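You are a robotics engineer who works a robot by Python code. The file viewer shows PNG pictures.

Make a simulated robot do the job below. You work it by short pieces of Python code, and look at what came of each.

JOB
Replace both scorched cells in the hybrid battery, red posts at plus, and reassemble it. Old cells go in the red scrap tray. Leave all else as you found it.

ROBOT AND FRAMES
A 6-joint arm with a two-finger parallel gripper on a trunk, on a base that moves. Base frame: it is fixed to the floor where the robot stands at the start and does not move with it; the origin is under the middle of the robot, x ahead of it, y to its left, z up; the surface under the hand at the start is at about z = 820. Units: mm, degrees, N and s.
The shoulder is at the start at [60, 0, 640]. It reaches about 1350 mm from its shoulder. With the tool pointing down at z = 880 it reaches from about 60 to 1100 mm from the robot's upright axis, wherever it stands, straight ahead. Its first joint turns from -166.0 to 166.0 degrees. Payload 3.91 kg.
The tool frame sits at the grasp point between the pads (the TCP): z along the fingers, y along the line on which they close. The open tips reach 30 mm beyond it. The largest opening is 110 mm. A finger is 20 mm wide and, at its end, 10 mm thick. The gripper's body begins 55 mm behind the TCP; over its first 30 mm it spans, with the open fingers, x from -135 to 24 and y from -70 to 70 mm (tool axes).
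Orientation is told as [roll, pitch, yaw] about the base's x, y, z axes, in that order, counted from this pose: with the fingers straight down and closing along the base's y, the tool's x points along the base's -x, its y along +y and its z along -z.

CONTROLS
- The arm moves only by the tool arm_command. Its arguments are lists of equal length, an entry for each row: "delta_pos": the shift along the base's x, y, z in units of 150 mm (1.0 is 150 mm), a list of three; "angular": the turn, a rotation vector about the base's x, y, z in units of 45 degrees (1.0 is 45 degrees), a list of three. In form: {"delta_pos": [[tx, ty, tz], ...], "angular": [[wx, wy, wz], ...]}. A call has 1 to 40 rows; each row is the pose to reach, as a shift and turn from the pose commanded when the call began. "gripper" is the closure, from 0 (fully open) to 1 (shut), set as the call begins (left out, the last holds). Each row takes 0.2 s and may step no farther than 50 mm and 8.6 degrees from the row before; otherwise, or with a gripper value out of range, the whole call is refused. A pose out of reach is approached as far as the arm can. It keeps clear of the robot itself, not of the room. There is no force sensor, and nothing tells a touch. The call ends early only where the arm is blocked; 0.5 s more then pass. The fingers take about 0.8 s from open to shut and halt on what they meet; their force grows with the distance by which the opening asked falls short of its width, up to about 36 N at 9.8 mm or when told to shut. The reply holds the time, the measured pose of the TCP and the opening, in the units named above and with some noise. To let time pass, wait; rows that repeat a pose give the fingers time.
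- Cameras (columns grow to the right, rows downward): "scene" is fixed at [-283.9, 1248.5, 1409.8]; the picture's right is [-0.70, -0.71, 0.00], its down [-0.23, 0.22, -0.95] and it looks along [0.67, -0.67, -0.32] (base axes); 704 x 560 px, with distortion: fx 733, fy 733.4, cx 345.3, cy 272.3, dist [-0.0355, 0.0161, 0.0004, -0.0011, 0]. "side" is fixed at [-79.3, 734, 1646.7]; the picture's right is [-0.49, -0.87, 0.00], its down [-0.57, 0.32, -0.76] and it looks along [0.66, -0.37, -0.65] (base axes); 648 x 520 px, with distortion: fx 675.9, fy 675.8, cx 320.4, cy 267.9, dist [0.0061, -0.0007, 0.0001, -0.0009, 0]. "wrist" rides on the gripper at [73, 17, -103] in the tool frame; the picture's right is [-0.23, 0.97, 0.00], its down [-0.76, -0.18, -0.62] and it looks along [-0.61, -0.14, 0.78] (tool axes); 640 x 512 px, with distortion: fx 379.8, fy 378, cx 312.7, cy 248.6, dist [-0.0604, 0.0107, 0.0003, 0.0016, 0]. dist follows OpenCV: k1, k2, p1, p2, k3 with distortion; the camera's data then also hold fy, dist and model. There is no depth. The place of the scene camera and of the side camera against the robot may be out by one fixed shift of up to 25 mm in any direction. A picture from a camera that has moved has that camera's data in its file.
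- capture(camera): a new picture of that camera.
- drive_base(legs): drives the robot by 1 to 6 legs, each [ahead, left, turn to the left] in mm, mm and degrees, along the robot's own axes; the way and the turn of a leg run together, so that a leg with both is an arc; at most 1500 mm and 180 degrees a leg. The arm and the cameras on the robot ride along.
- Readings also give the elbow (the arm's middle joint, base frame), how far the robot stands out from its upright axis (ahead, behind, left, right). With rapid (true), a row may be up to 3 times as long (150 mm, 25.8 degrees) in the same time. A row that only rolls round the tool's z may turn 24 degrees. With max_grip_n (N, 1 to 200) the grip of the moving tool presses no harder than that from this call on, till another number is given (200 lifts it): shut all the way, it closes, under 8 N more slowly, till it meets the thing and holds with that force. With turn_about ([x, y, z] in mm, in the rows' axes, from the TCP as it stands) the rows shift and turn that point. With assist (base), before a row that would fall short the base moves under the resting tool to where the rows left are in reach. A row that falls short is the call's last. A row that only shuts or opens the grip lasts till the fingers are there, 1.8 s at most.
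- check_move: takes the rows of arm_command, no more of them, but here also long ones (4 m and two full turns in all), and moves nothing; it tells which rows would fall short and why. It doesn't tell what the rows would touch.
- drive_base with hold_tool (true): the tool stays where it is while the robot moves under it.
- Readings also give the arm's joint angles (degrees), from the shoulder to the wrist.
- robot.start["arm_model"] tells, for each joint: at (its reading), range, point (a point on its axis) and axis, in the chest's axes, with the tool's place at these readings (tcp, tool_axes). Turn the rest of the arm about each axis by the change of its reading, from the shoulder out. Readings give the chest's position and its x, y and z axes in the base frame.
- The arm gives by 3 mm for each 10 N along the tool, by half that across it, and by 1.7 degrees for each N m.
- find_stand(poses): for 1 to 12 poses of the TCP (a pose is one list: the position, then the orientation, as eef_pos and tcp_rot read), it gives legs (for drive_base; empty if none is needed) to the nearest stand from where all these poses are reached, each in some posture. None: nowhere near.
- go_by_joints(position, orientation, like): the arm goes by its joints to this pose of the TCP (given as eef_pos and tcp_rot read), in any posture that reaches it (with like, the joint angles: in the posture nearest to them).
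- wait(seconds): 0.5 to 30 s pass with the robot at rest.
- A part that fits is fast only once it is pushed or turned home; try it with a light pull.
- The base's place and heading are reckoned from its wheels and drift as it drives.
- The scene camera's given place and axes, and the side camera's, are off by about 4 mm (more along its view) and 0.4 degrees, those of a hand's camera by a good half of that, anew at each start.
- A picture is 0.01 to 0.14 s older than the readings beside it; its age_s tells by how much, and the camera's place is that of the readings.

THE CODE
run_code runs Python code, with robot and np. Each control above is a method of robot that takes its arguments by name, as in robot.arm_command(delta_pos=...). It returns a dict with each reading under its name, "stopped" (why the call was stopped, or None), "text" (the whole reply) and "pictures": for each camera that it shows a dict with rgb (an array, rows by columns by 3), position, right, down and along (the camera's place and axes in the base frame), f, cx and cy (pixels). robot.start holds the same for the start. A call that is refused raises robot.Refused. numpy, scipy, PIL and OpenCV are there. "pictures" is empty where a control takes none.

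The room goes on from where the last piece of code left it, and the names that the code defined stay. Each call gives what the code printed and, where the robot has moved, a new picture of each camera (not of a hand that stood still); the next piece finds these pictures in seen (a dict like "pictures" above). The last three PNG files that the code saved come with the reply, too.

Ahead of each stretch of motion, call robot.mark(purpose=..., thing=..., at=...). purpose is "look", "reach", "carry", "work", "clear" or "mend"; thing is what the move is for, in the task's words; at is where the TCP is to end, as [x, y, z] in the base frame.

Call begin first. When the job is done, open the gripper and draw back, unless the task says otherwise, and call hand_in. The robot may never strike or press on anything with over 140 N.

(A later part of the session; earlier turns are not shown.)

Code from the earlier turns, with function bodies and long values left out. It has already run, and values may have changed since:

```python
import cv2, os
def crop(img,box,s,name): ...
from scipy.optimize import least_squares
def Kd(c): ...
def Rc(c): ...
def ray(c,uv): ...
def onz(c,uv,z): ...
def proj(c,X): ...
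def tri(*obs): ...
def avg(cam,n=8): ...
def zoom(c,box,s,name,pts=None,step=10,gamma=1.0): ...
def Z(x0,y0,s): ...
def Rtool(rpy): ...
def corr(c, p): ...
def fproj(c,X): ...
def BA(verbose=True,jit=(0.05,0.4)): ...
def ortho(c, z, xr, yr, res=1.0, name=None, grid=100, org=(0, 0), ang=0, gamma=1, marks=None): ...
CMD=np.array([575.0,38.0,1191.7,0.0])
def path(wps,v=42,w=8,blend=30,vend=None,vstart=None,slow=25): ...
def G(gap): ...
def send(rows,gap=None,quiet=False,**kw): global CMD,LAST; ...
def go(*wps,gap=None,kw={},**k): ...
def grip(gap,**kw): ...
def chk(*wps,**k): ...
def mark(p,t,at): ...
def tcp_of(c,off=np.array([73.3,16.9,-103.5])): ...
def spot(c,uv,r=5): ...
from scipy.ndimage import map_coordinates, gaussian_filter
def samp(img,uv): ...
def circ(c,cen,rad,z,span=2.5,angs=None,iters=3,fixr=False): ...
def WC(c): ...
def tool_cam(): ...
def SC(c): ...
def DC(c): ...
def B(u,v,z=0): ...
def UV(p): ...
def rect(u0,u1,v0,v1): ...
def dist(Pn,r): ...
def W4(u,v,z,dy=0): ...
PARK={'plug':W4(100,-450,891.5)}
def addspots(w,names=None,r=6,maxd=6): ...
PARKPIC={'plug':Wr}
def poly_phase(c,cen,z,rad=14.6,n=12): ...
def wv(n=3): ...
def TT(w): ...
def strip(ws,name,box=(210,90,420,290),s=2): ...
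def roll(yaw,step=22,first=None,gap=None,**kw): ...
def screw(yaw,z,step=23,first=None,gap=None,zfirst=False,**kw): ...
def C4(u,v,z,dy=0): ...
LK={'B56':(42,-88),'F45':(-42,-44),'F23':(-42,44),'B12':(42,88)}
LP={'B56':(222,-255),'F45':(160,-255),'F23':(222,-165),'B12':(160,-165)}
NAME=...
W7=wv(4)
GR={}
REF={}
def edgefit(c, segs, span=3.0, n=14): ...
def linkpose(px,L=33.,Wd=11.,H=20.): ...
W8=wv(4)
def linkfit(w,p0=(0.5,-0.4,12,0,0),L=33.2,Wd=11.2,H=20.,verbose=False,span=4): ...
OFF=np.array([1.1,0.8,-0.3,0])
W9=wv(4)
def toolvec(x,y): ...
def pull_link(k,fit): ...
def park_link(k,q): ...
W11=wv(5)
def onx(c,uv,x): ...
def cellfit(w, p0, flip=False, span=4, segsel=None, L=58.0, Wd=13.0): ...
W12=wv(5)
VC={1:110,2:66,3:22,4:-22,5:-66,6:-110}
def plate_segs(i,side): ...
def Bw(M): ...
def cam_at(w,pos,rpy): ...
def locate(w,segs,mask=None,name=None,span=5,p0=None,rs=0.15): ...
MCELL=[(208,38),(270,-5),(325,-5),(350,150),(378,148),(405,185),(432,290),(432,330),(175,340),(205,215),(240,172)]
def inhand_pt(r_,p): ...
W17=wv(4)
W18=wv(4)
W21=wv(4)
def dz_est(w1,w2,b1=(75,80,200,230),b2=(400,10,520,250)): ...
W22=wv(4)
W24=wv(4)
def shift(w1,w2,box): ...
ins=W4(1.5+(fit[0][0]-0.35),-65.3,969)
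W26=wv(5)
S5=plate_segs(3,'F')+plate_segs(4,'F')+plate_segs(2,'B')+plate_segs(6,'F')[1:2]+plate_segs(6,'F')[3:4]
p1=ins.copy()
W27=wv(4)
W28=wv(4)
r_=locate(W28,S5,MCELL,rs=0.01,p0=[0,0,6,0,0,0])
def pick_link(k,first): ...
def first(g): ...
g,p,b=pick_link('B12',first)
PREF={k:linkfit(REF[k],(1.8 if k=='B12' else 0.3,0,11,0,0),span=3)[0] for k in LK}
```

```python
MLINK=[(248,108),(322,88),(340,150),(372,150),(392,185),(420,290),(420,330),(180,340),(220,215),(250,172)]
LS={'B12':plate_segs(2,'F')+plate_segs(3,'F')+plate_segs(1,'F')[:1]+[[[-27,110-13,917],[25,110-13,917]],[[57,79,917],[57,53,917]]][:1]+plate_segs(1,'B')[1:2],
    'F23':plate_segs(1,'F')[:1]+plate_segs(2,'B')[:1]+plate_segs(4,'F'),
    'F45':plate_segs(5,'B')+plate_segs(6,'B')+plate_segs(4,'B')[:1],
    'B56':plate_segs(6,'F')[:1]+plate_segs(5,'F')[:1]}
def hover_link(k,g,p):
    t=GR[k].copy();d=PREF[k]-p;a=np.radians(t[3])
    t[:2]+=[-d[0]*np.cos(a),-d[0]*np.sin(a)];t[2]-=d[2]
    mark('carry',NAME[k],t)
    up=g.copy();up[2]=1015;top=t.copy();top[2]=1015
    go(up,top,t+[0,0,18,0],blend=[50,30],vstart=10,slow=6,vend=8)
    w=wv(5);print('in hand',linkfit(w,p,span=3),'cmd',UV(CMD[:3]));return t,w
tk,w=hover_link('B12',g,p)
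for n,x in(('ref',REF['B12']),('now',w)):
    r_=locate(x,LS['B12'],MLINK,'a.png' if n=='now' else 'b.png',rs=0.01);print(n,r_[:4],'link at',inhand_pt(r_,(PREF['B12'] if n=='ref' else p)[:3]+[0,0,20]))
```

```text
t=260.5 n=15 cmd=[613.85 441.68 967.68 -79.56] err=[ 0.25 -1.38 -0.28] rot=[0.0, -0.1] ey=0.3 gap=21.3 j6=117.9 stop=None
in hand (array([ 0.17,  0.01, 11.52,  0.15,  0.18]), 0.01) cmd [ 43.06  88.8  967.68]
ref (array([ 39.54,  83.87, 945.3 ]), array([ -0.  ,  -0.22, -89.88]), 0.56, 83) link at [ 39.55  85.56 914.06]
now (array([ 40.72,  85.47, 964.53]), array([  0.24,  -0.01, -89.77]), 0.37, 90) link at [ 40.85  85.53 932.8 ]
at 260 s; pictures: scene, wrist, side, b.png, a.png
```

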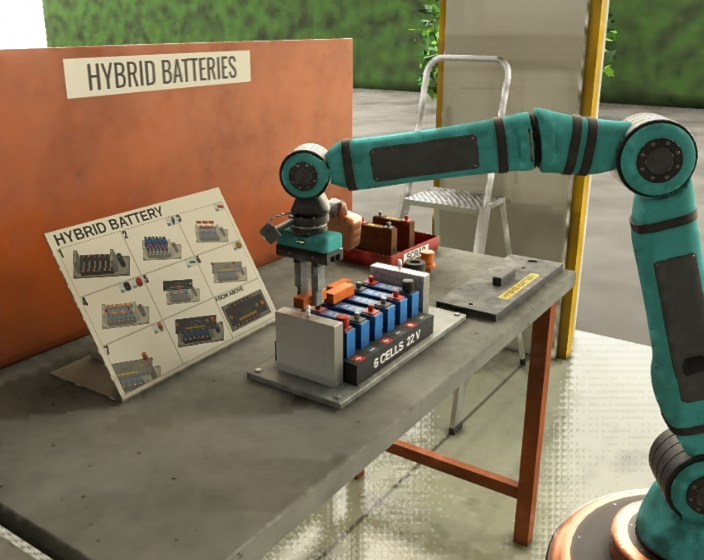

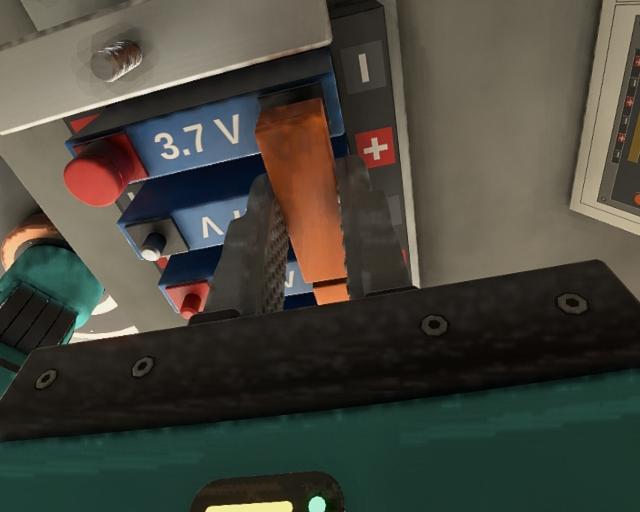

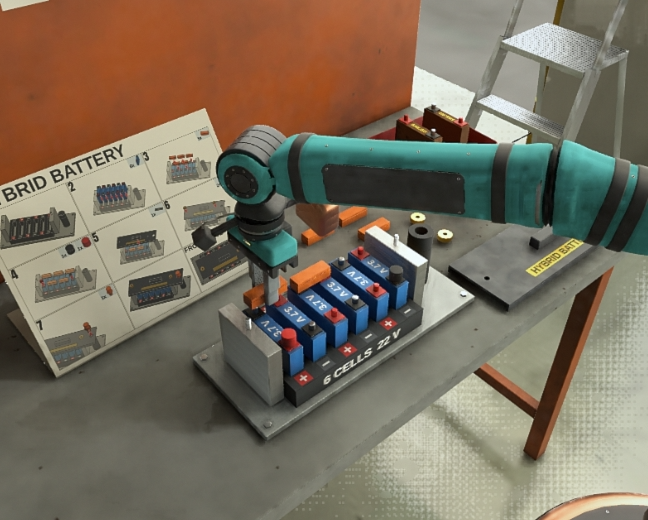

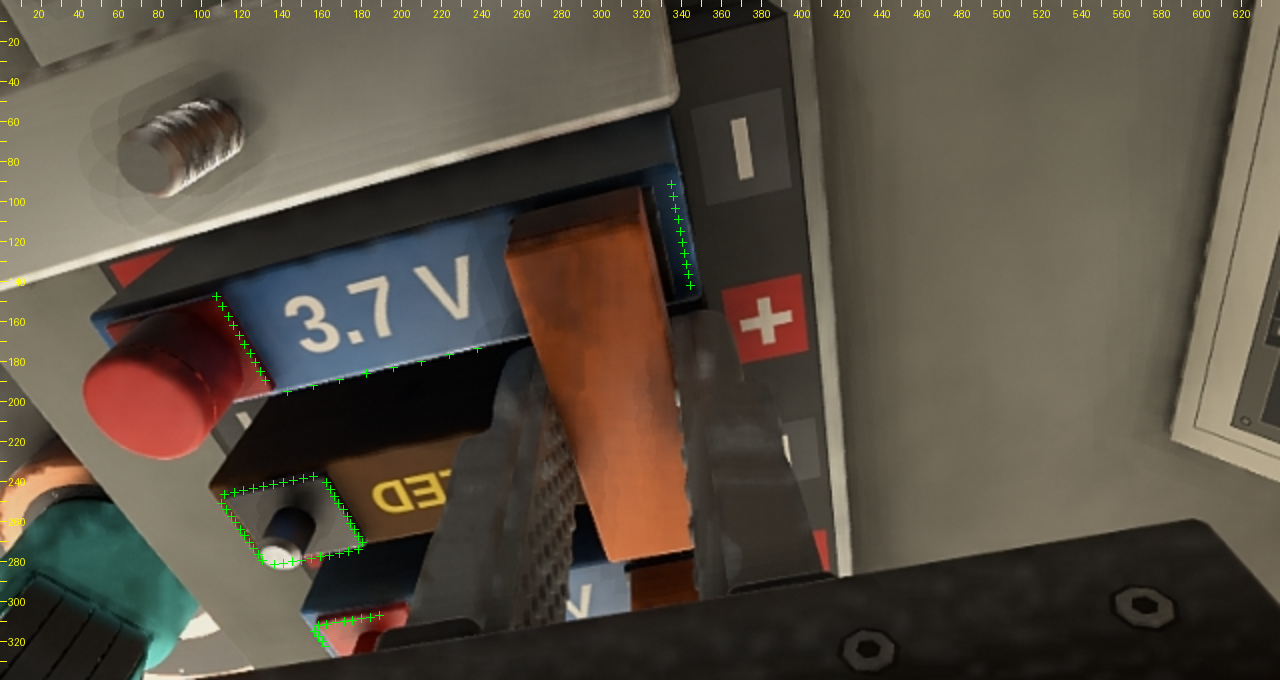

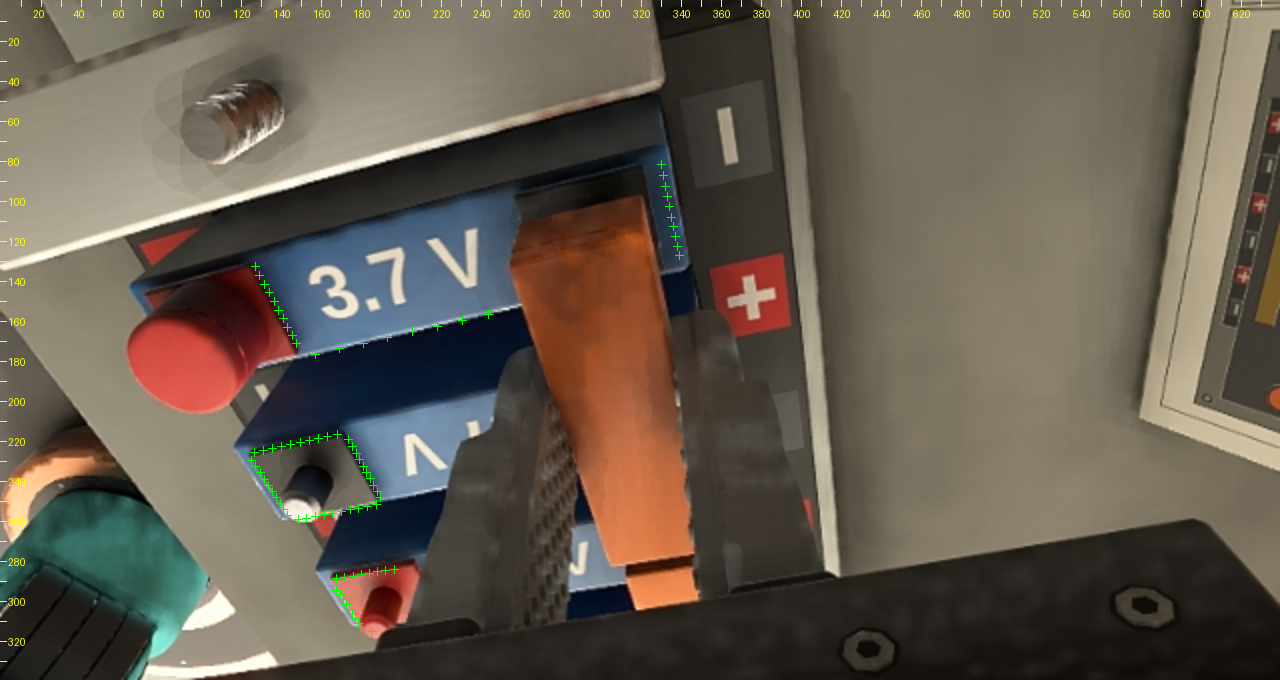

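```python
def gray(w): return gaussian_filter(w['rgb'].astype(float).mean(2),0.7)
def pose_of(w):
    t,rpy=tcp_of(w);return w['cmd'][:3]-OFF[:3],rpy
def register(ref,cur,patches,pr,pc,mask=MLINK,name=None,p0=(0,0,0)):
    # returns offset (u,v,z) of the held part's point now, against the same point in the reference picture
    pos_r,rpy_r=pose_of(ref);pos_c,rpy_c=pose_of(cur);cr=cam_at(ref,pos_r,rpy_r);gr,gc=gray(ref),gray(cur);Ps=[];As=[]
    def vis(uv):
        ok=(uv[:,0]>8)&(uv[:,0]<632)&(uv[:,1]>8)&(uv[:,1]<340-(uv[:,0]-35)*0.16)
        return ok&np.array([cv2.pointPolygonTest(np.array(mask,np.float32),(float(a),float(b_)),True)<-5 for a,b_ in uv])
    nz=lambda a:(a-a.mean())/(a.std()+1e-6)
    for u0,u1,v0,v1,z in patches:
        U,V=np.meshgrid(np.arange(u0,u1,.5),np.arange(v0,v1,.5));X=Bw(np.c_[U.ravel(),V.ravel(),np.full(U.size,z)])
        uv=fproj(cr,X);ok=vis(uv)&vis(fproj(cam_at(cur,pos_c+p0,rpy_c),X))
        if ok.sum()>250: Ps.append(X[ok]);As.append(nz(map_coordinates(gr,uv[ok][:,::-1].T,order=1)))
    def f(q,g_):
        c_=cam_at(cur,pos_c+q[:3],rpy_c+q[3:])
        r=[(nz(map_coordinates(g_,fproj(c_,X)[:,::-1].T,order=1,mode='nearest'))-A)/np.sqrt(len(A))*10 for X,A in zip(Ps,As)]
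        return np.r_[np.concatenate(r),q[3:]*[4,4,2]]
    q=np.r_[p0,0,0,0].astype(float)
    for sg in(3,1.5,0):
        g_=gaussian_filter(gc,sg) if sg else gc
        q=least_squares(f,q,args=(g_,),diff_step=None,x_scale=[1,1,1,.2,.2,.2],jac=lambda q,g_:np.array([(f(q+d,g_)-f(q-d,g_))/(2*d.sum()) for d in np.diag([.1,.1,.1,.03,.03,.03])]).T).x
    c_=cam_at(cur,pos_c+q[:3],rpy_c+q[3:]);ncc=[round(float((nz(map_coordinates(gc,fproj(c_,X)[:,::-1].T,order=1,mode='nearest'))*A).mean()),2) for X,A in zip(Ps,As)]
    if name: zoom(cur,(0,0,640,340),2,name,np.vstack([fproj(c_,X[::97]) for X in Ps]))
    Xr=pos_r+Rtool(rpy_r)@np.array(pr);Xc=pos_c+q[:3]+Rtool(rpy_c+q[3:])@np.array(pc)
    return UV(Xc)-UV(Xr),np.round(rpy_c+q[3:]-rpy_r,2),ncc
lab=lambda i:(-24,24,VC[i]-8,VC[i]+8,917)
sign=lambda i,s:(s*75-10,s*75+10,VC[i]-10,VC[i]+10,870)
LPAT={'B12':[lab(1),sign(1,1),sign(2,1),(-8,8,142,158,955),(-58,-26,10,34,918.5)][:3]+[(30,66,134,146,942)],
      'F23':[lab(3),lab(4),sign(1,-1),sign(2,-1),sign(3,-1),(28,56,-36,36,939.5)],
      'F45':[lab(4),lab(6),sign(3,-1),sign(4,-1),sign(5,-1),(26,58,-124,-96,918.5)],
      'B56':[lab(4),lab(6),sign(5,1),sign(6,1),(-56,-28,-124,-96,939),(30,66,-168,-134,942)]}
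print(register(REF['B12'],w,LPAT['B12'],PREF['B12'][:3]+[0,0,20],p[:3]+[0,0,20],name='a.png'))
```

```text
(array([ 1.42, -1.02, 16.82]), array([0.21, 0.13, 0.15]), [1.0, 0.99, 0.99, 0.97])
at 260 s; pictures: a.png
```

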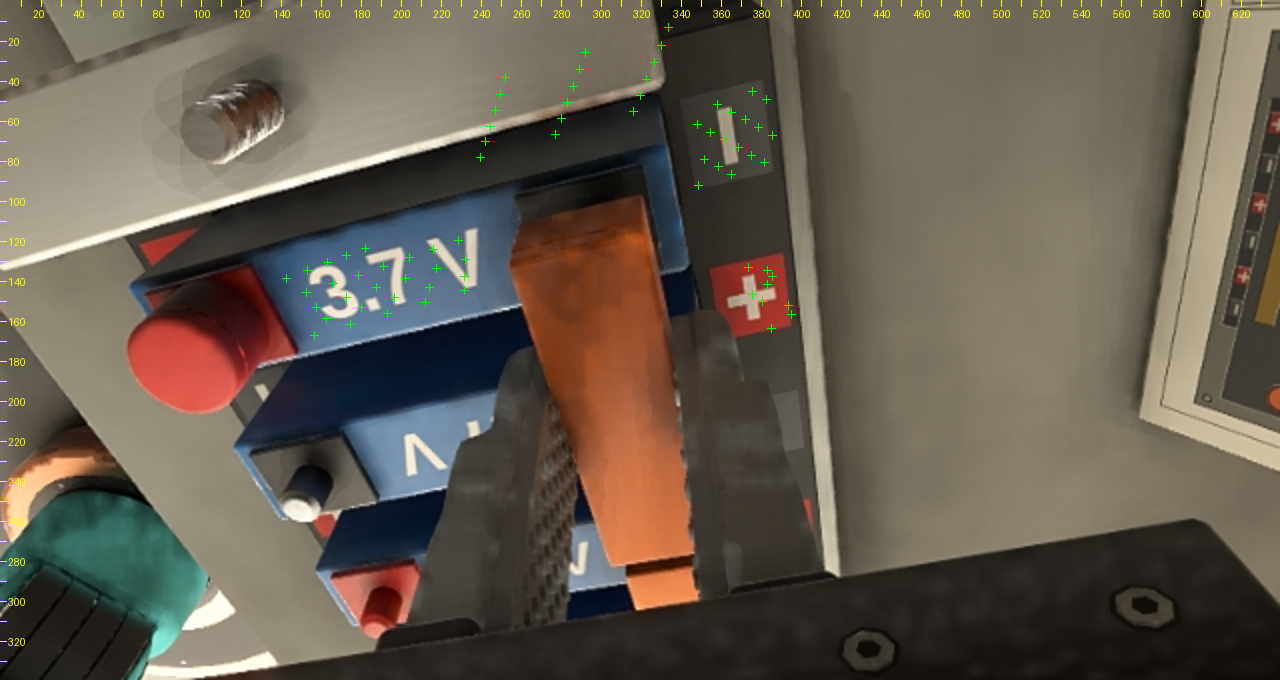

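```python
def dUV(du,dv): return np.r_[(B(du,dv)-B(0,0))[:2],0,0]
def reg_link(k,w,p,**kw):
    q,e_=linkfit(w,p,span=3)
    return (*register(REF[k],w,LPAT[k],PREF[k][:3]+[0,0,20],q[:3]+[0,0,20],**kw),q)
tk=tk+dUV(-1.2,0.8);tk[2]+=0.5
mark('work',NAME['B12'],tk)
go(tk+[0,0,14,0],tk,v=2.4,blend=1)
w1=wv(4);r1=reg_link('B12',w1,p);print(r1)
if r1[0][2]<4:
    go(tk-[0,0,7,0],v=2.4)
    w2=wv(4);print(reg_link('B12',w2,p,p0=(0,0,6.5)))
    strip([REF['B12'],w1,w2],'a.png',box=(220,60,390,300),s=2)
```

```text
t=262.4 n=8 cmd=[612.53 442.25 950.18 -79.56] err=[-1.23 -1.15  0.52] rot=[0.0, -0.1] ey=0.3 gap=21.3 j6=118.1 stop=None
(array([-0.52,  0.28,  1.01]), array([0.2 , 0.1 , 0.15]), [1.0, 1.0, 1.0, 0.99], array([ 0.27,  0.01, 11.46,  0.05,  0.15]))
t=263.1 n=3 cmd=[612.53 442.25 943.18 -79.56] err=[-0.63 -0.65  7.02] rot=[0.0, -0.1] ey=0.3 gap=21.3 j6=118.1 stop=None
(array([-0.01,  0.02,  0.03]), array([0.14, 0.15, 0.14]), [1.0, 1.0, 1.0, 0.99], array([ 0.17, -0.01, 11.55,  0.08,  0.19]))
at 263 s; pictures: scene, wrist, side, a.png
```

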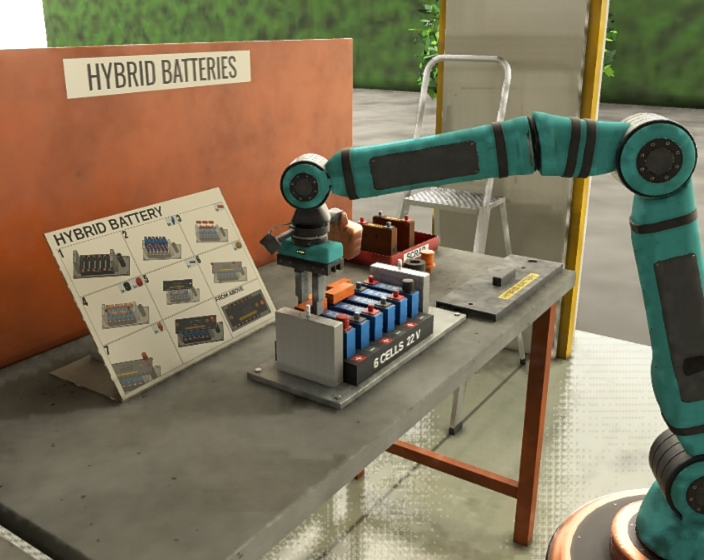

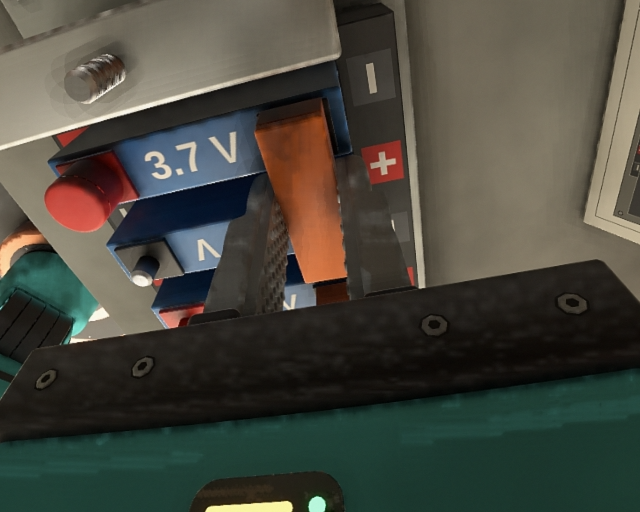

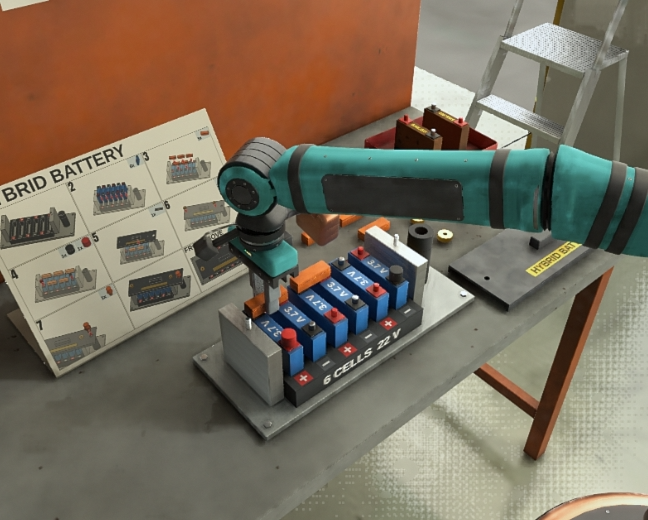

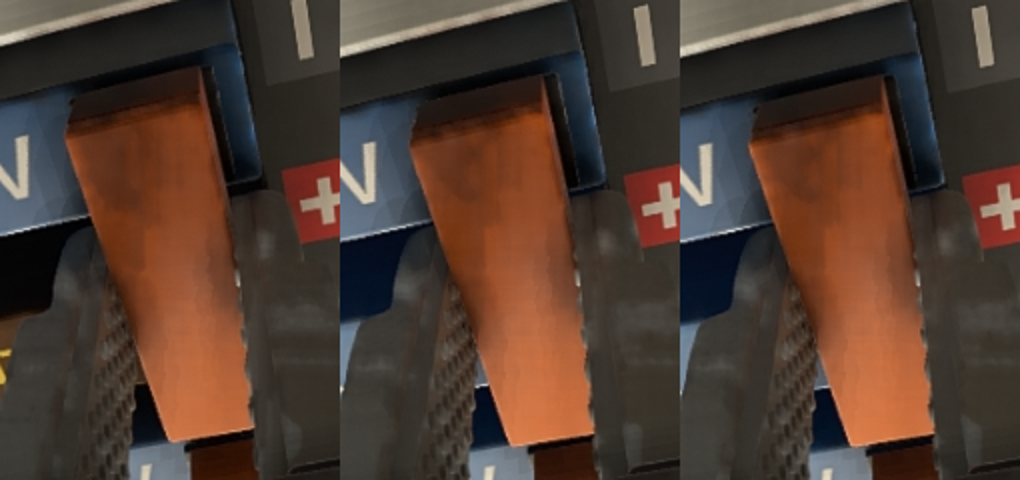

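```python
t2=tk.copy();t2[2]=950.5
go(t2,v=4)
w3=wv(4);print(reg_link('B12',w3,p,p0=(0,0,-1)))
```

```text
t=263.8 n=2 cmd=[612.53 442.25 950.5  -79.56] err=[-0.63 -0.55 -0.3 ] rot=[0.0, -0.1] ey=0.3 gap=21.3 j6=118.1 stop=None
(array([0.01, 0.02, 0.04]), array([0.12, 0.12, 0.13]), [1.0, 1.0, 1.0, 0.99], array([ 0.17, -0.01, 11.55,  0.07,  0.16]))
at 264 s; pictures: scene, wrist, side
```

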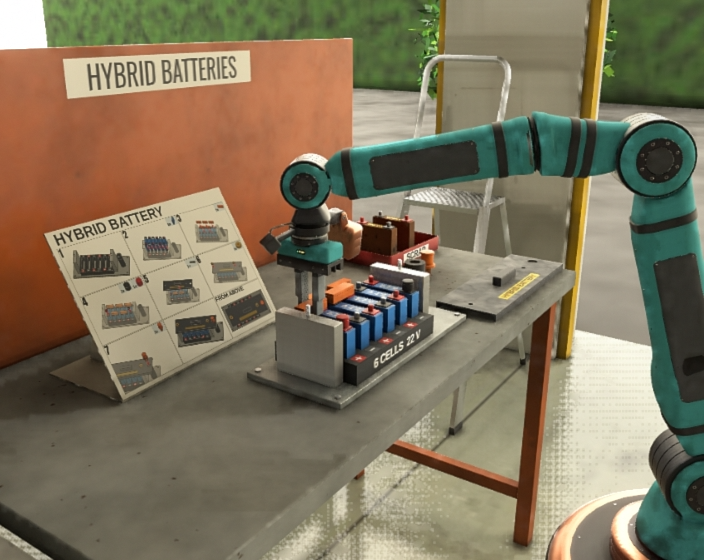

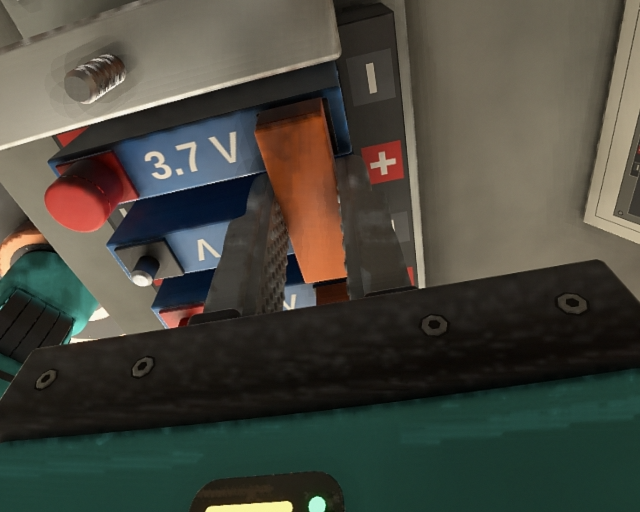

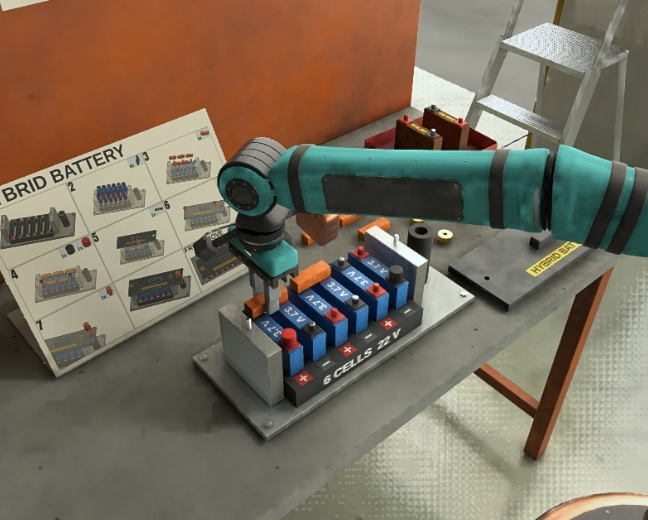

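```python
plate=lambda i,s:(s*42-15,s*42+15,VC[i]-12,VC[i]+12,918.5)
NOM=[(0,-9),(1,-9),(0,-8)]
for pre,ref,i in((W11,REF['c5'],5),(W12,REF['c2'],2)):
    nb=[lab(j) for j in (i-1,i+1)]+[sign(j,-1) for j in (i-1,i+1)]
    FM=[(215,170),(275,170),(275,340),(160,340)]
    print('cell',i,'neighbours',register(pre,ref,nb,(0,0,0),(0,0,0),mask=MCELL)[::2],'cell itself',register(pre,ref,[lab(i),(-58,-49,VC[i]-12,VC[i]+12,918.5),(-35,-24,VC[i]-12,VC[i]+12,918.5)],(0,0,0),(0,0,0),mask=FM)[::2])
mark('clear',NAME['B12'],tk+[0,0,60,0])
grip(38)
def first(g):
    up=CMD.copy();up[2]=1012
    go(up,g+[0,0,160,0],g,blend=[35,60],vstart=10,slow=14,vend=9)
g,p,b=pick_link('F23',first)
assert abs(p[0])<3 and abs(p[3])<1
tk,w=hover_link('F23',g,p)
print(reg_link('F23',w,p,name='a.png'))
```

```text
cell 5 neighbours (array([  0.9 ,  -0.95, -62.37]), [0.95, 0.99]) cell itself (array([  0.84,  -0.37, -62.42]), [0.94, 0.99, 0.9])
cell 2 neighbours (array([  0.34,  -2.13, -61.68]), [0.92, 0.99]) cell itself (array([ -0.7 ,  -1.02, -60.09]), [0.89, 0.86, 0.83])
t=264.5 n=1 cmd=[612.53 442.25 950.5  -79.56] err=[-2.83 -0.55  0.2 ] rot=[-0.1, -0.2] ey=0.3 gap=38.2 j6=118.2 stop=None
t=268.5 n=17 cmd=[836.33 225.83 849.   -79.56] err=[-2.23 -1.03  0.4 ] rot=[0.0, -0.2] ey=0.3 gap=38.0 j6=95.6 stop=None
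t=269.0 n=1 cmd=[836.33 225.83 849.   -79.56] err=[-2.53 -1.23  0.4 ] rot=[0.0, -0.2] ey=0.3 gap=21.0 j6=95.6 stop=None
F23 parked [ 0.64 -0.47 11.51  0.15  0.02] in hand [ 0.27  0.02 11.65  0.03 -0.02] 0.02
t=272.7 n=16 cmd=[539.16 381.92 969.01 -79.56] err=[-3.06 -0.62  1.59] rot=[-0.1, -0.2] ey=0.3 gap=21.0 j6=118.2 stop=None
in hand (array([ 0.3 , -0.04, 11.61,  0.07,  0.2 ]), 0.03) cmd [-41.22  43.57 969.01]
(array([-2.21, -1.08, 18.01]), array([0.14, 0.05, 0.16]), [1.0, 1.0, 0.97, 0.94, 0.99], array([ 0.3 , -0.04, 11.61,  0.07,  0.2 ]))
at 273 s; pictures: scene, wrist, side, a.png
```

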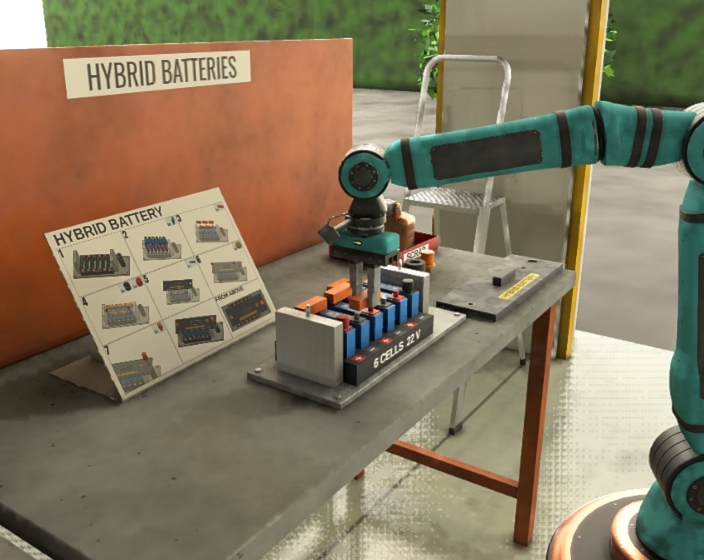

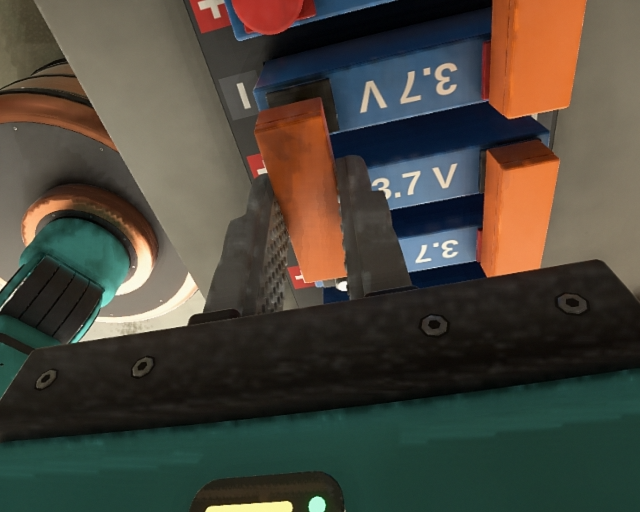

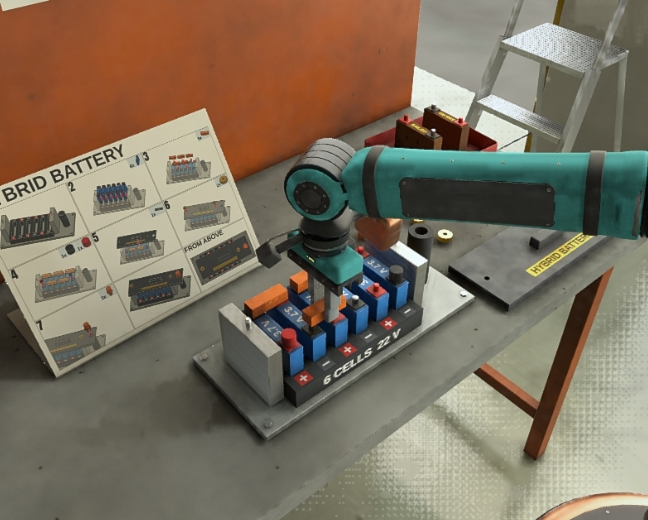

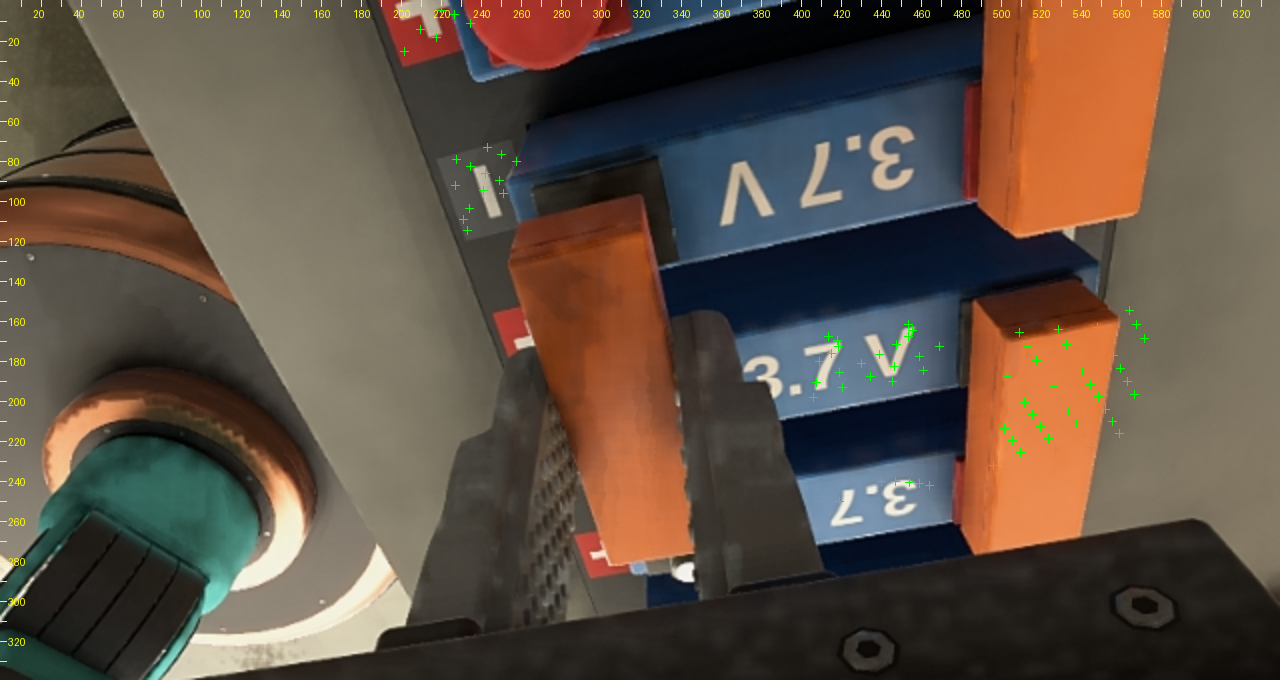

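```python
def seat_link(k,tk,p,r0):
    tk=tk+dUV(-r0[0]*.7,-r0[1]*.7);tk[2]=CMD[2]-r0[2]+1.0
    mark('work',NAME[k],tk)
    go(tk+[0,0,13.5,0],tk,v=2.4,blend=1)
    w1=wv(4);r1=reg_link(k,w1,p);print('down',r1)
    if r1[0][2]>4: print('NOT ON');return tk,False
    zn=tk[2]-r1[0][2]
    t=tk.copy();t[2]=zn-6;go(t,v=2.6)
    w2=wv(4);r2=reg_link(k,w2,p,p0=(0,0,6));print('pressed',r2)
    t[2]=zn+1.3;go(t,v=4)
    w3=wv(4);r3=reg_link(k,w3,p,p0=(0,0,-1));print('pulled',r3)
    strip([REF[k],w1,w3],'a.png',box=(220,60,390,300),s=2)
    return tk,bool(np.abs(r3[0]-r2[0]).max()<.25 and np.abs(r3[0]).max()<.6)
tk,ok=seat_link('F23',tk,p,np.array([-2.21,-1.08,18.01]));print(ok)
```

```text
t=274.7 n=8 cmd=[540.54 382.95 952.   -79.56] err=[-2.14  0.45  0.8 ] rot=[-0.2, -0.2] ey=0.3 gap=21.0 j6=118.0 stop=None
down (array([ 0.32, -0.75,  0.71]), array([0.16, 0.08, 0.2 ]), [1.0, 1.0, 0.99, 0.97, 0.99], array([ 0.24,  0.01, 11.72,  0.04,  0.08]))
t=275.6 n=3 cmd=[540.54 382.95 945.29 -79.56] err=[-3.24 -1.55  5.21] rot=[0.0, -0.1] ey=0.3 gap=21.0 j6=118.1 stop=None
pressed (array([-0.57, -0.18, -1.27]), array([0.19, 0.12, 0.16]), [1.0, 1.0, 0.99, 0.97, 1.0], array([ 0.37,  0.01, 11.61, -0.03,  0.04]))
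t=276.3 n=2 cmd=[540.54 382.95 952.59 -79.56] err=[-3.14 -1.55 -2.09] rot=[-0.1, -0.2] ey=0.3 gap=21.0 j6=118.1 stop=None
pulled (array([-0.56, -0.18, -1.23]), array([0.16, 0.09, 0.16]), [1.0, 1.0, 0.99, 0.97, 1.0], array([ 0.39,  0.02, 11.57,  0.  ,  0.01]))
False
at 276 s; pictures: scene, wrist, side, a.png
```

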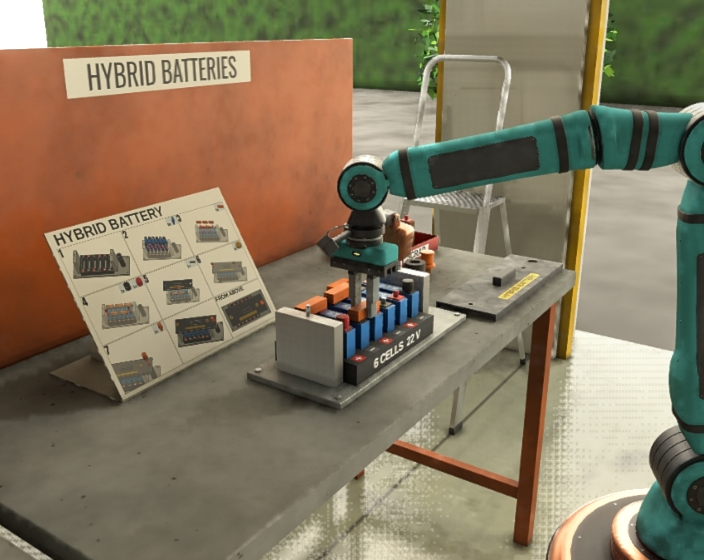

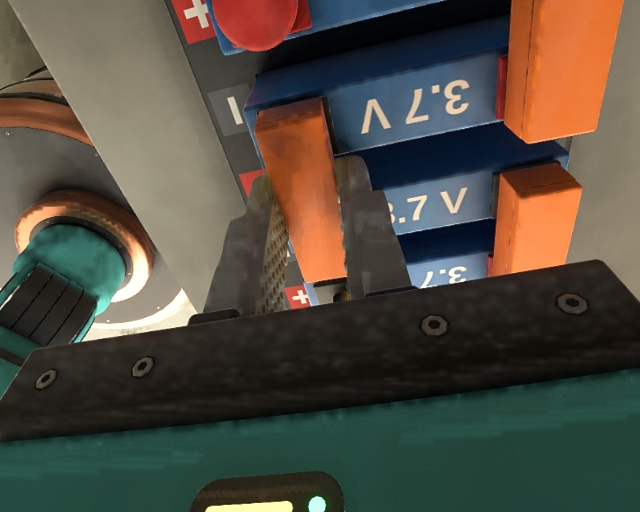

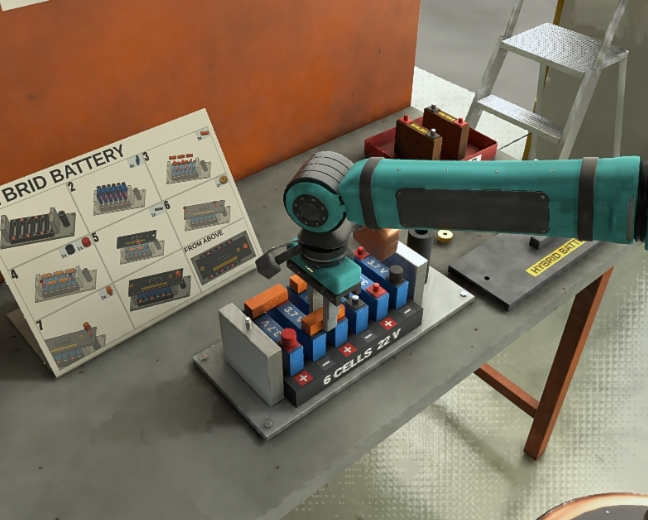

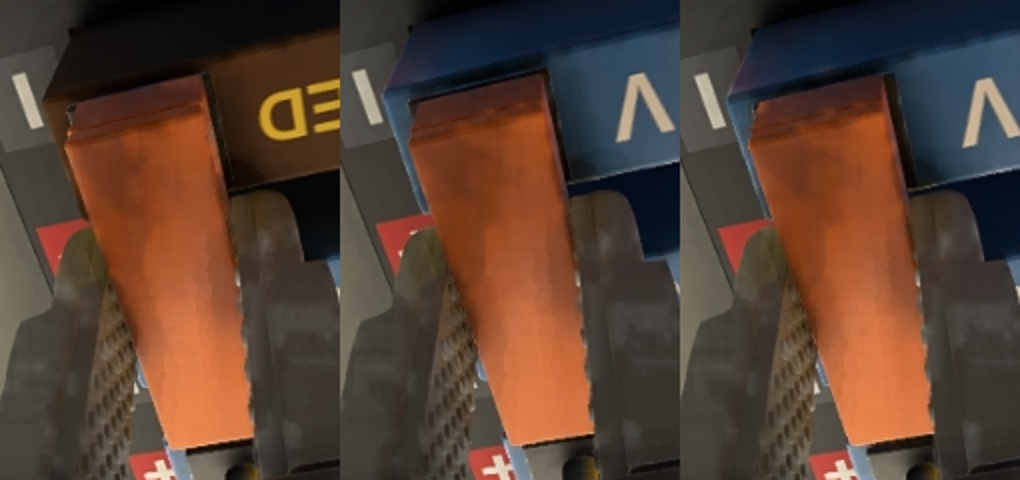

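```python
w3=wv(6);q,e_=linkfit(w3,p,span=3);q9,e9=linkfit(W9,(-1.7,-.75,40.3,0,0),span=2);print(q,e_,q9,e9)
MH=[(248,85),(322,70),(345,145),(392,148),(425,185),(465,290),(420,330),(150,340),(195,215),(228,178),(262,178)]
print('now vs untouched',register(W9,w3,LPAT['F23'],q9[:3]+[0,0,20],q[:3]+[0,0,20],mask=MH,p0=(0,0,-2)))
print('gripped ref vs untouched',register(W9,REF['F23'],LPAT['F23'],q9[:3]+[0,0,20],PREF['F23'][:3]+[0,0,20],mask=MH))
print('rear link 1-2 now vs untouched',register(W9,w3,[(28,58,50,75,939.5),(22,33,53,80,918.5)],(0,0,0),(0,0,0),mask=MH,p0=(0,0,-2))[::2],register(W9,w3,LPAT['F23'],(0,0,0),(0,0,0),mask=MH,p0=(0,0,-2))[::2])
```

```text
[ 0.4   0.01 11.54  0.    0.02] 0.02 [-1.71 -0.75 40.3   0.01 -0.06] 0.01
now vs untouched (array([ 0.1 , -0.12, -0.51]), array([ 0.01, -0.04,  0.11]), [1.0, 0.96, 1.0, 0.98])
gripped ref vs untouched (array([0.64, 0.1 , 0.75]), array([-0.11, -0.15, -0.  ]), [1.0, 0.97, 1.0, 0.97])
rear link 1-2 now vs untouched (array([ -2.13,  -1.19, -26.5 ]), [0.92, 0.83]) (array([ -0.65,  -2.26, -29.27]), [1.0, 0.96, 1.0, 0.98])
at 276 s; pictures: none, as the robot has not moved
```

```python
FM=[(215,170),(275,170),(275,340),(160,340)]
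def cellrel(pre,cur,i,dz):
    nb=[lab(j) for j in (i-1,i+1)]+[sign(j,-1) for j in (i-1,i+1)]+([plate(3,-1),plate(4,-1)] if i==2 else [plate(4,-1)])
    d=register(pre,cur,nb,(0,0,0),(0,0,0),mask=MCELL,p0=(0,0,dz))
    pos_r,rpy_r=pose_of(pre);cr=cam_at(pre,pos_r,rpy_r)
    cc=cam_at(cur,pos_r+Bw(np.r_[d[0][:2],0])[0]-Bw(np.zeros(3))[0]+[0,0,d[0][2]],rpy_r+d[1])
    a_=circ(cr,B(-42,VC[i]),5,929.3,1.5)
    b_=circ(cc,B(-42,VC[i]),5,929.3,1.5)
    return np.round(UV(b_[0])-UV(a_[0]),2)[:2],round(a_[1],2),round(b_[1],2),a_[2].__round__(2),b_[2].__round__(2),d[2]
for n,w_,dz in(('gripped old',REF['c2'],0),('touch',W17,0),('press1',W18,7.5),('press2',W21,9.5),('neutral',W22,0.5),('released',W24,0)): print(n,cellrel(W12,w_,2,dz))
for n,w_,dz in(('gripped old',REF['c5'],0),('press',W28,7)): print(n,cellrel(W11,w_,5,dz))
```

```text
gripped old (array([ 0.55, -0.55]), np.float64(4.2), np.float64(4.49), 0.23, 0.25, [0.92, 0.99, 0.89, 0.94])
touch (array([ 0.93, -0.51]), np.float64(4.2), np.float64(4.99), 0.23, 0.05, [0.91, 0.99, 0.87, 0.91])
press1 (array([ 0.15, -0.01]), np.float64(4.2), np.float64(4.15), 0.23, 0.17, [0.91, 0.99, 0.88, 0.95])
press2 (array([0.12, 0.09]), np.float64(4.2), np.float64(4.13), 0.23, 0.16, [0.91, 0.99, 0.88, 0.94])
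neutral (array([ 0.56, -0.46]), np.float64(4.2), np.float64(4.97), 0.23, 0.06, [0.91, 0.99, 0.86, 0.93])
released (array([ 0.52, -0.71]), np.float64(4.2), np.float64(4.97), 0.23, 0.06, [0.87, 0.99, 0.87, 0.96])
gripped old (array([-1.07, -0.62]), np.float64(4.27), np.float64(5.36), 0.25, 0.4, [0.9, 0.98, 0.86])
press (array([ 0.2 , -1.02]), np.float64(4.27), np.float64(4.85), 0.25, 0.1, [0.89, 0.98, 0.84])
at 276 s; pictures: none, as the robot has not moved
```

```python
def cellrel2(pre,cur,i,dz,name=None):
    nb=[lab(j) for j in (i-1,i+1)]+[sign(j,-1) for j in (i-1,i+1)]+([plate(3,-1),plate(4,-1)] if i==2 else [plate(4,-1)])
    d=register(pre,cur,nb,(0,0,0),(0,0,0),mask=MCELL,p0=(0,0,dz))
    pos_r,rpy_r=pose_of(pre);cr=cam_at(pre,pos_r,rpy_r)
    cc=cam_at(cur,pos_r+Bw(np.r_[d[0][:2],0])[0]-Bw(np.zeros(3))[0]+[0,0,d[0][2]],rpy_r+d[1])
    out=[]
    for c_ in(cr,cc):
        segs=np.array(plate_segs(i,'F'),float);o=np.zeros(2)
        for it in range(3):
            E=edgefit(c_,[Bw(s+np.r_[o,0]) for s in segs],span=[5,2.5,2][it],n=12)
            m=[np.median([UV(onz(c_,e_,918.5))[j] for e_ in e]) for e,j in zip(E,(0,0,1,1))]
            o=np.array([(m[0]+m[1])/2+42,(m[2]+m[3])/2-VC[i]])
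        out.append(np.r_[o,m[0]-m[1],m[3]-m[2]])
    return np.round(out[1][:2]-out[0][:2],2),out[0][2:],out[1][2:]
for n,w_,dz in(('gripped old',REF['c2'],0),('touch',W17,0),('press1',W18,7.5),('press2',W21,9.5),('neutral',W22,0.5),('released',W24,0)): print(n,cellrel2(W12,w_,2,dz))
for n,w_,dz in(('gripped old',REF['c5'],0),('press',W28,7)): print(n,cellrel2(W11,w_,5,dz))
```

```text
gripped old (array([-0.  ,  2.07]), array([26.  , 21.64]), array([25.4 , 21.73]))
touch (array([0.74, 0.85]), array([26.  , 21.64]), array([26.  , 22.49]))
press1 (array([-0.19,  0.99]), array([26.  , 21.64]), array([25.96, 22.54]))
press2 (array([-0.21,  0.66]), array([26.  , 21.64]), array([25.89, 22.12]))
neutral (array([0.39, 0.86]), array([26.  , 21.64]), array([25.93, 22.53]))
released (array([0.35, 0.74]), array([26.  , 21.64]), array([25.93, 22.23]))
gripped old (array([-0.16,  0.35]), array([26., 22.]), array([26.17, 21.95]))
press (array([-0.37,  0.4 ]), array([26., 22.]), array([26.14, 22.24]))
at 276 s; pictures: none, as the robot has not moved
```

```python
UNT={'F45':W8,'B56':W7}
UP={'F45':linkfit(W8,(-0.7,-1,42.3,0,0),span=4),'B56':linkfit(W7,(0,-1.5,42.5,0,0),span=4)};print(UP)
for k in UNT: print(k,'gripped ref vs untouched',register(UNT[k],REF[k],LPAT[k],UP[k][0][:3]+[0,0,20],PREF[k][:3]+[0,0,20],mask=MH))
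mark('clear',NAME['F23'],tk+[0,0,60,0])
grip(38)
g,p,b=pick_link('F45',first)
assert abs(p[0])<3 and abs(p[3])<1
tk,w=hover_link('F45',g,p)
r0=reg_link('F45',w,p,name='a.png');print(r0)
print('vs untouched',register(UNT['F45'],w,LPAT['F45'],UP['F45'][0][:3]+[0,0,20],r0[3][:3]+[0,0,20],mask=MH))
```

```text
{'F45': (array([-0.57, -1.6 , 41.73,  0.1 ,  0.  ]), 0.0), 'B56': (array([ 0.71, -1.65, 42.45,  0.11,  0.03]), 0.03)}
F45 gripped ref vs untouched (array([-0.81, -0.31, -1.15]), array([0.21, 0.1 , 0.05]), [0.98, 0.93, 1.0, 0.96])
B56 gripped ref vs untouched (array([ 0.14, -0.16, -0.33]), array([0.  , 0.06, 0.01]), [1.0, 1.0, 0.99])
t=276.8 n=1 cmd=[540.54 382.95 952.59 -79.56] err=[-1.94 -0.25 -1.19] rot=[-0.2, -0.1] ey=0.2 gap=38.1 j6=118.0 stop=None
t=280.8 n=18 cmd=[792.7  126.12 849.   -79.56] err=[-2.1  -1.12 -0.2 ] rot=[-0.1, -0.2] ey=0.3 gap=38.1 j6=89.1 stop=None
t=281.4 n=1 cmd=[792.7  126.12 849.   -79.56] err=[-2.5  -1.12 -0.2 ] rot=[0.0, -0.1] ey=0.3 gap=21.2 j6=89.1 stop=None
F45 parked [ 0.48  0.56 10.81 -0.86 -0.33] in hand [-1.92  0.01 11.67  0.07  0.01] 0.09
t=285.1 n=15 cmd=[554.9  297.84 968.31 -79.56] err=[-2.2   0.86  0.19] rot=[-0.1, -0.2] ey=0.3 gap=21.2 j6=110.6 stop=None
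in hand (array([-1.87,  0.07, 11.72, -0.01, -0.04]), 0.02) cmd [-40.97 -41.97 968.31]
(array([ 0.29,  0.03, 18.42]), array([0.2 , 0.03, 0.2 ]), [0.99, 0.99, 0.93, 1.0, 0.99], array([-1.87,  0.07, 11.72, -0.01, -0.04]))
vs untouched (array([-0.6 , -0.35, 17.29]), array([0.41, 0.12, 0.25]), [0.99, 1.0, 1.0, 0.96])
at 285 s; pictures: scene, wrist, side, a.png
```

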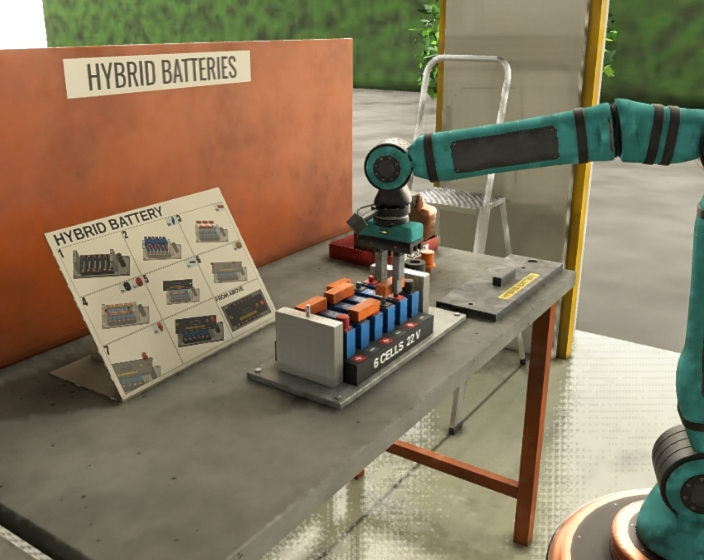

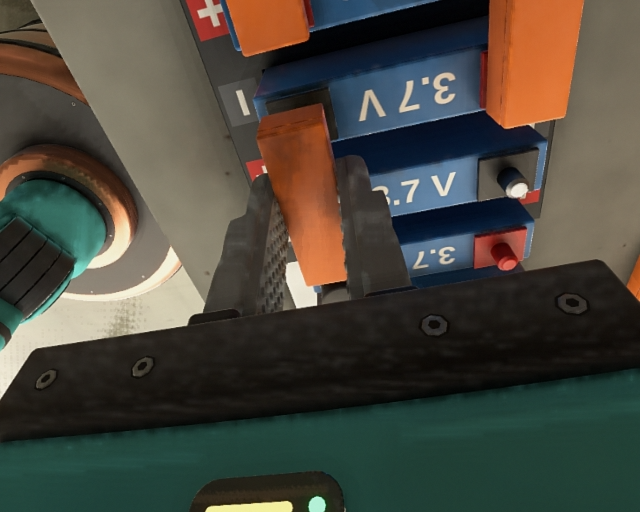

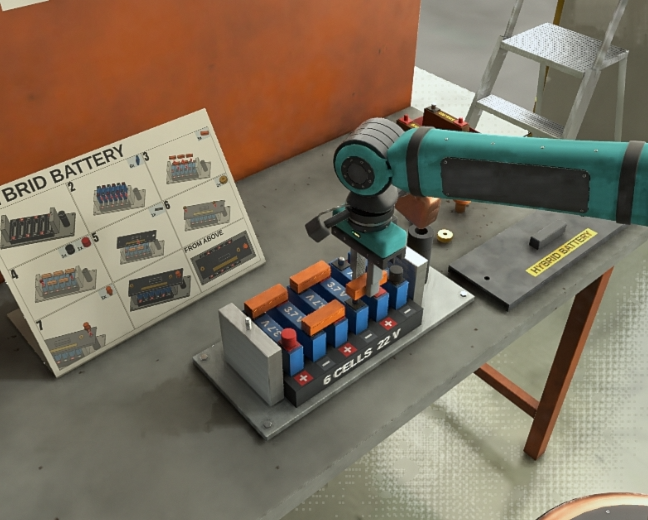

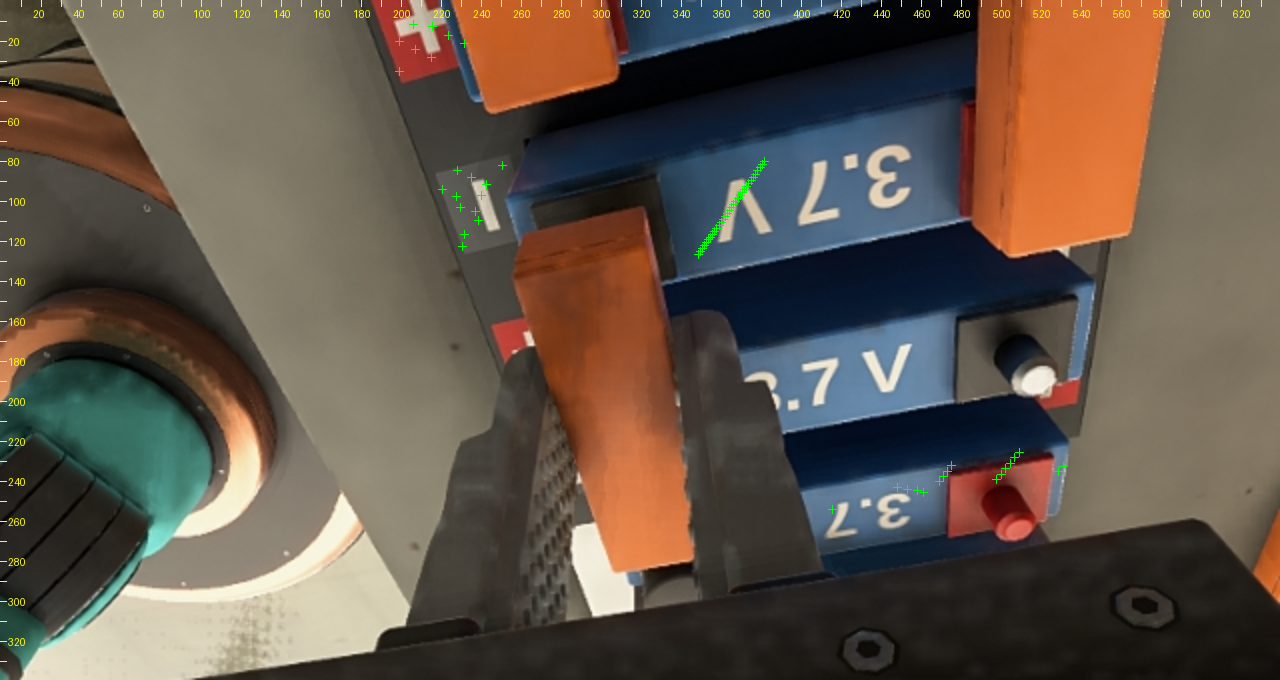

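```python
tk,ok=seat_link('F45',tk,p,np.array([-0.3,-0.2,18.0]));print(ok)
w3=wv(4);q,e_=linkfit(w3,p,span=3)
print('vs untouched',register(UNT['F45'],w3,LPAT['F45'],UP['F45'][0][:3]+[0,0,20],q[:3]+[0,0,20],mask=MH,p0=(0,0,-1)))
```

```text
t=287.0 n=8 cmd=[555.08 298.02 951.31 -79.56] err=[-0.88 -0.22  1.29] rot=[-0.1, -0.1] ey=0.3 gap=21.2 j6=110.4 stop=None
down (array([ 1.27, -0.93,  1.06]), array([0.17, 0.15, 0.22]), [1.0, 1.0, 0.99, 1.0, 0.99], array([-1.88, -0.02, 11.68, -0.01,  0.1 ]))
t=287.8 n=3 cmd=[555.08 298.02 944.25 -79.56] err=[-1.48 -0.02  6.25] rot=[-0.1, -0.1] ey=0.3 gap=21.2 j6=110.5 stop=None
pressed (array([0.45, 0.01, 0.16]), array([0.25, 0.16, 0.22]), [1.0, 1.0, 0.99, 1.0, 1.0], array([-1.7 , -0.02, 11.53, -0.07,  0.12]))
t=288.5 n=2 cmd=[555.08 298.02 951.55 -79.56] err=[-1.48  0.08 -1.05] rot=[-0.1, -0.2] ey=0.3 gap=21.2 j6=110.5 stop=None
pulled (array([0.47, 0.02, 0.17]), array([0.21, 0.14, 0.22]), [1.0, 1.0, 0.99, 1.0, 1.0], array([-1.7 ,  0.  , 11.53, -0.07,  0.1 ]))
True
vs untouched (array([-0.29, -0.3 , -1.01]), array([0.44, 0.22, 0.28]), [0.98, 0.93, 1.0, 0.96])
at 288 s; pictures: scene, wrist, side, a.png
```

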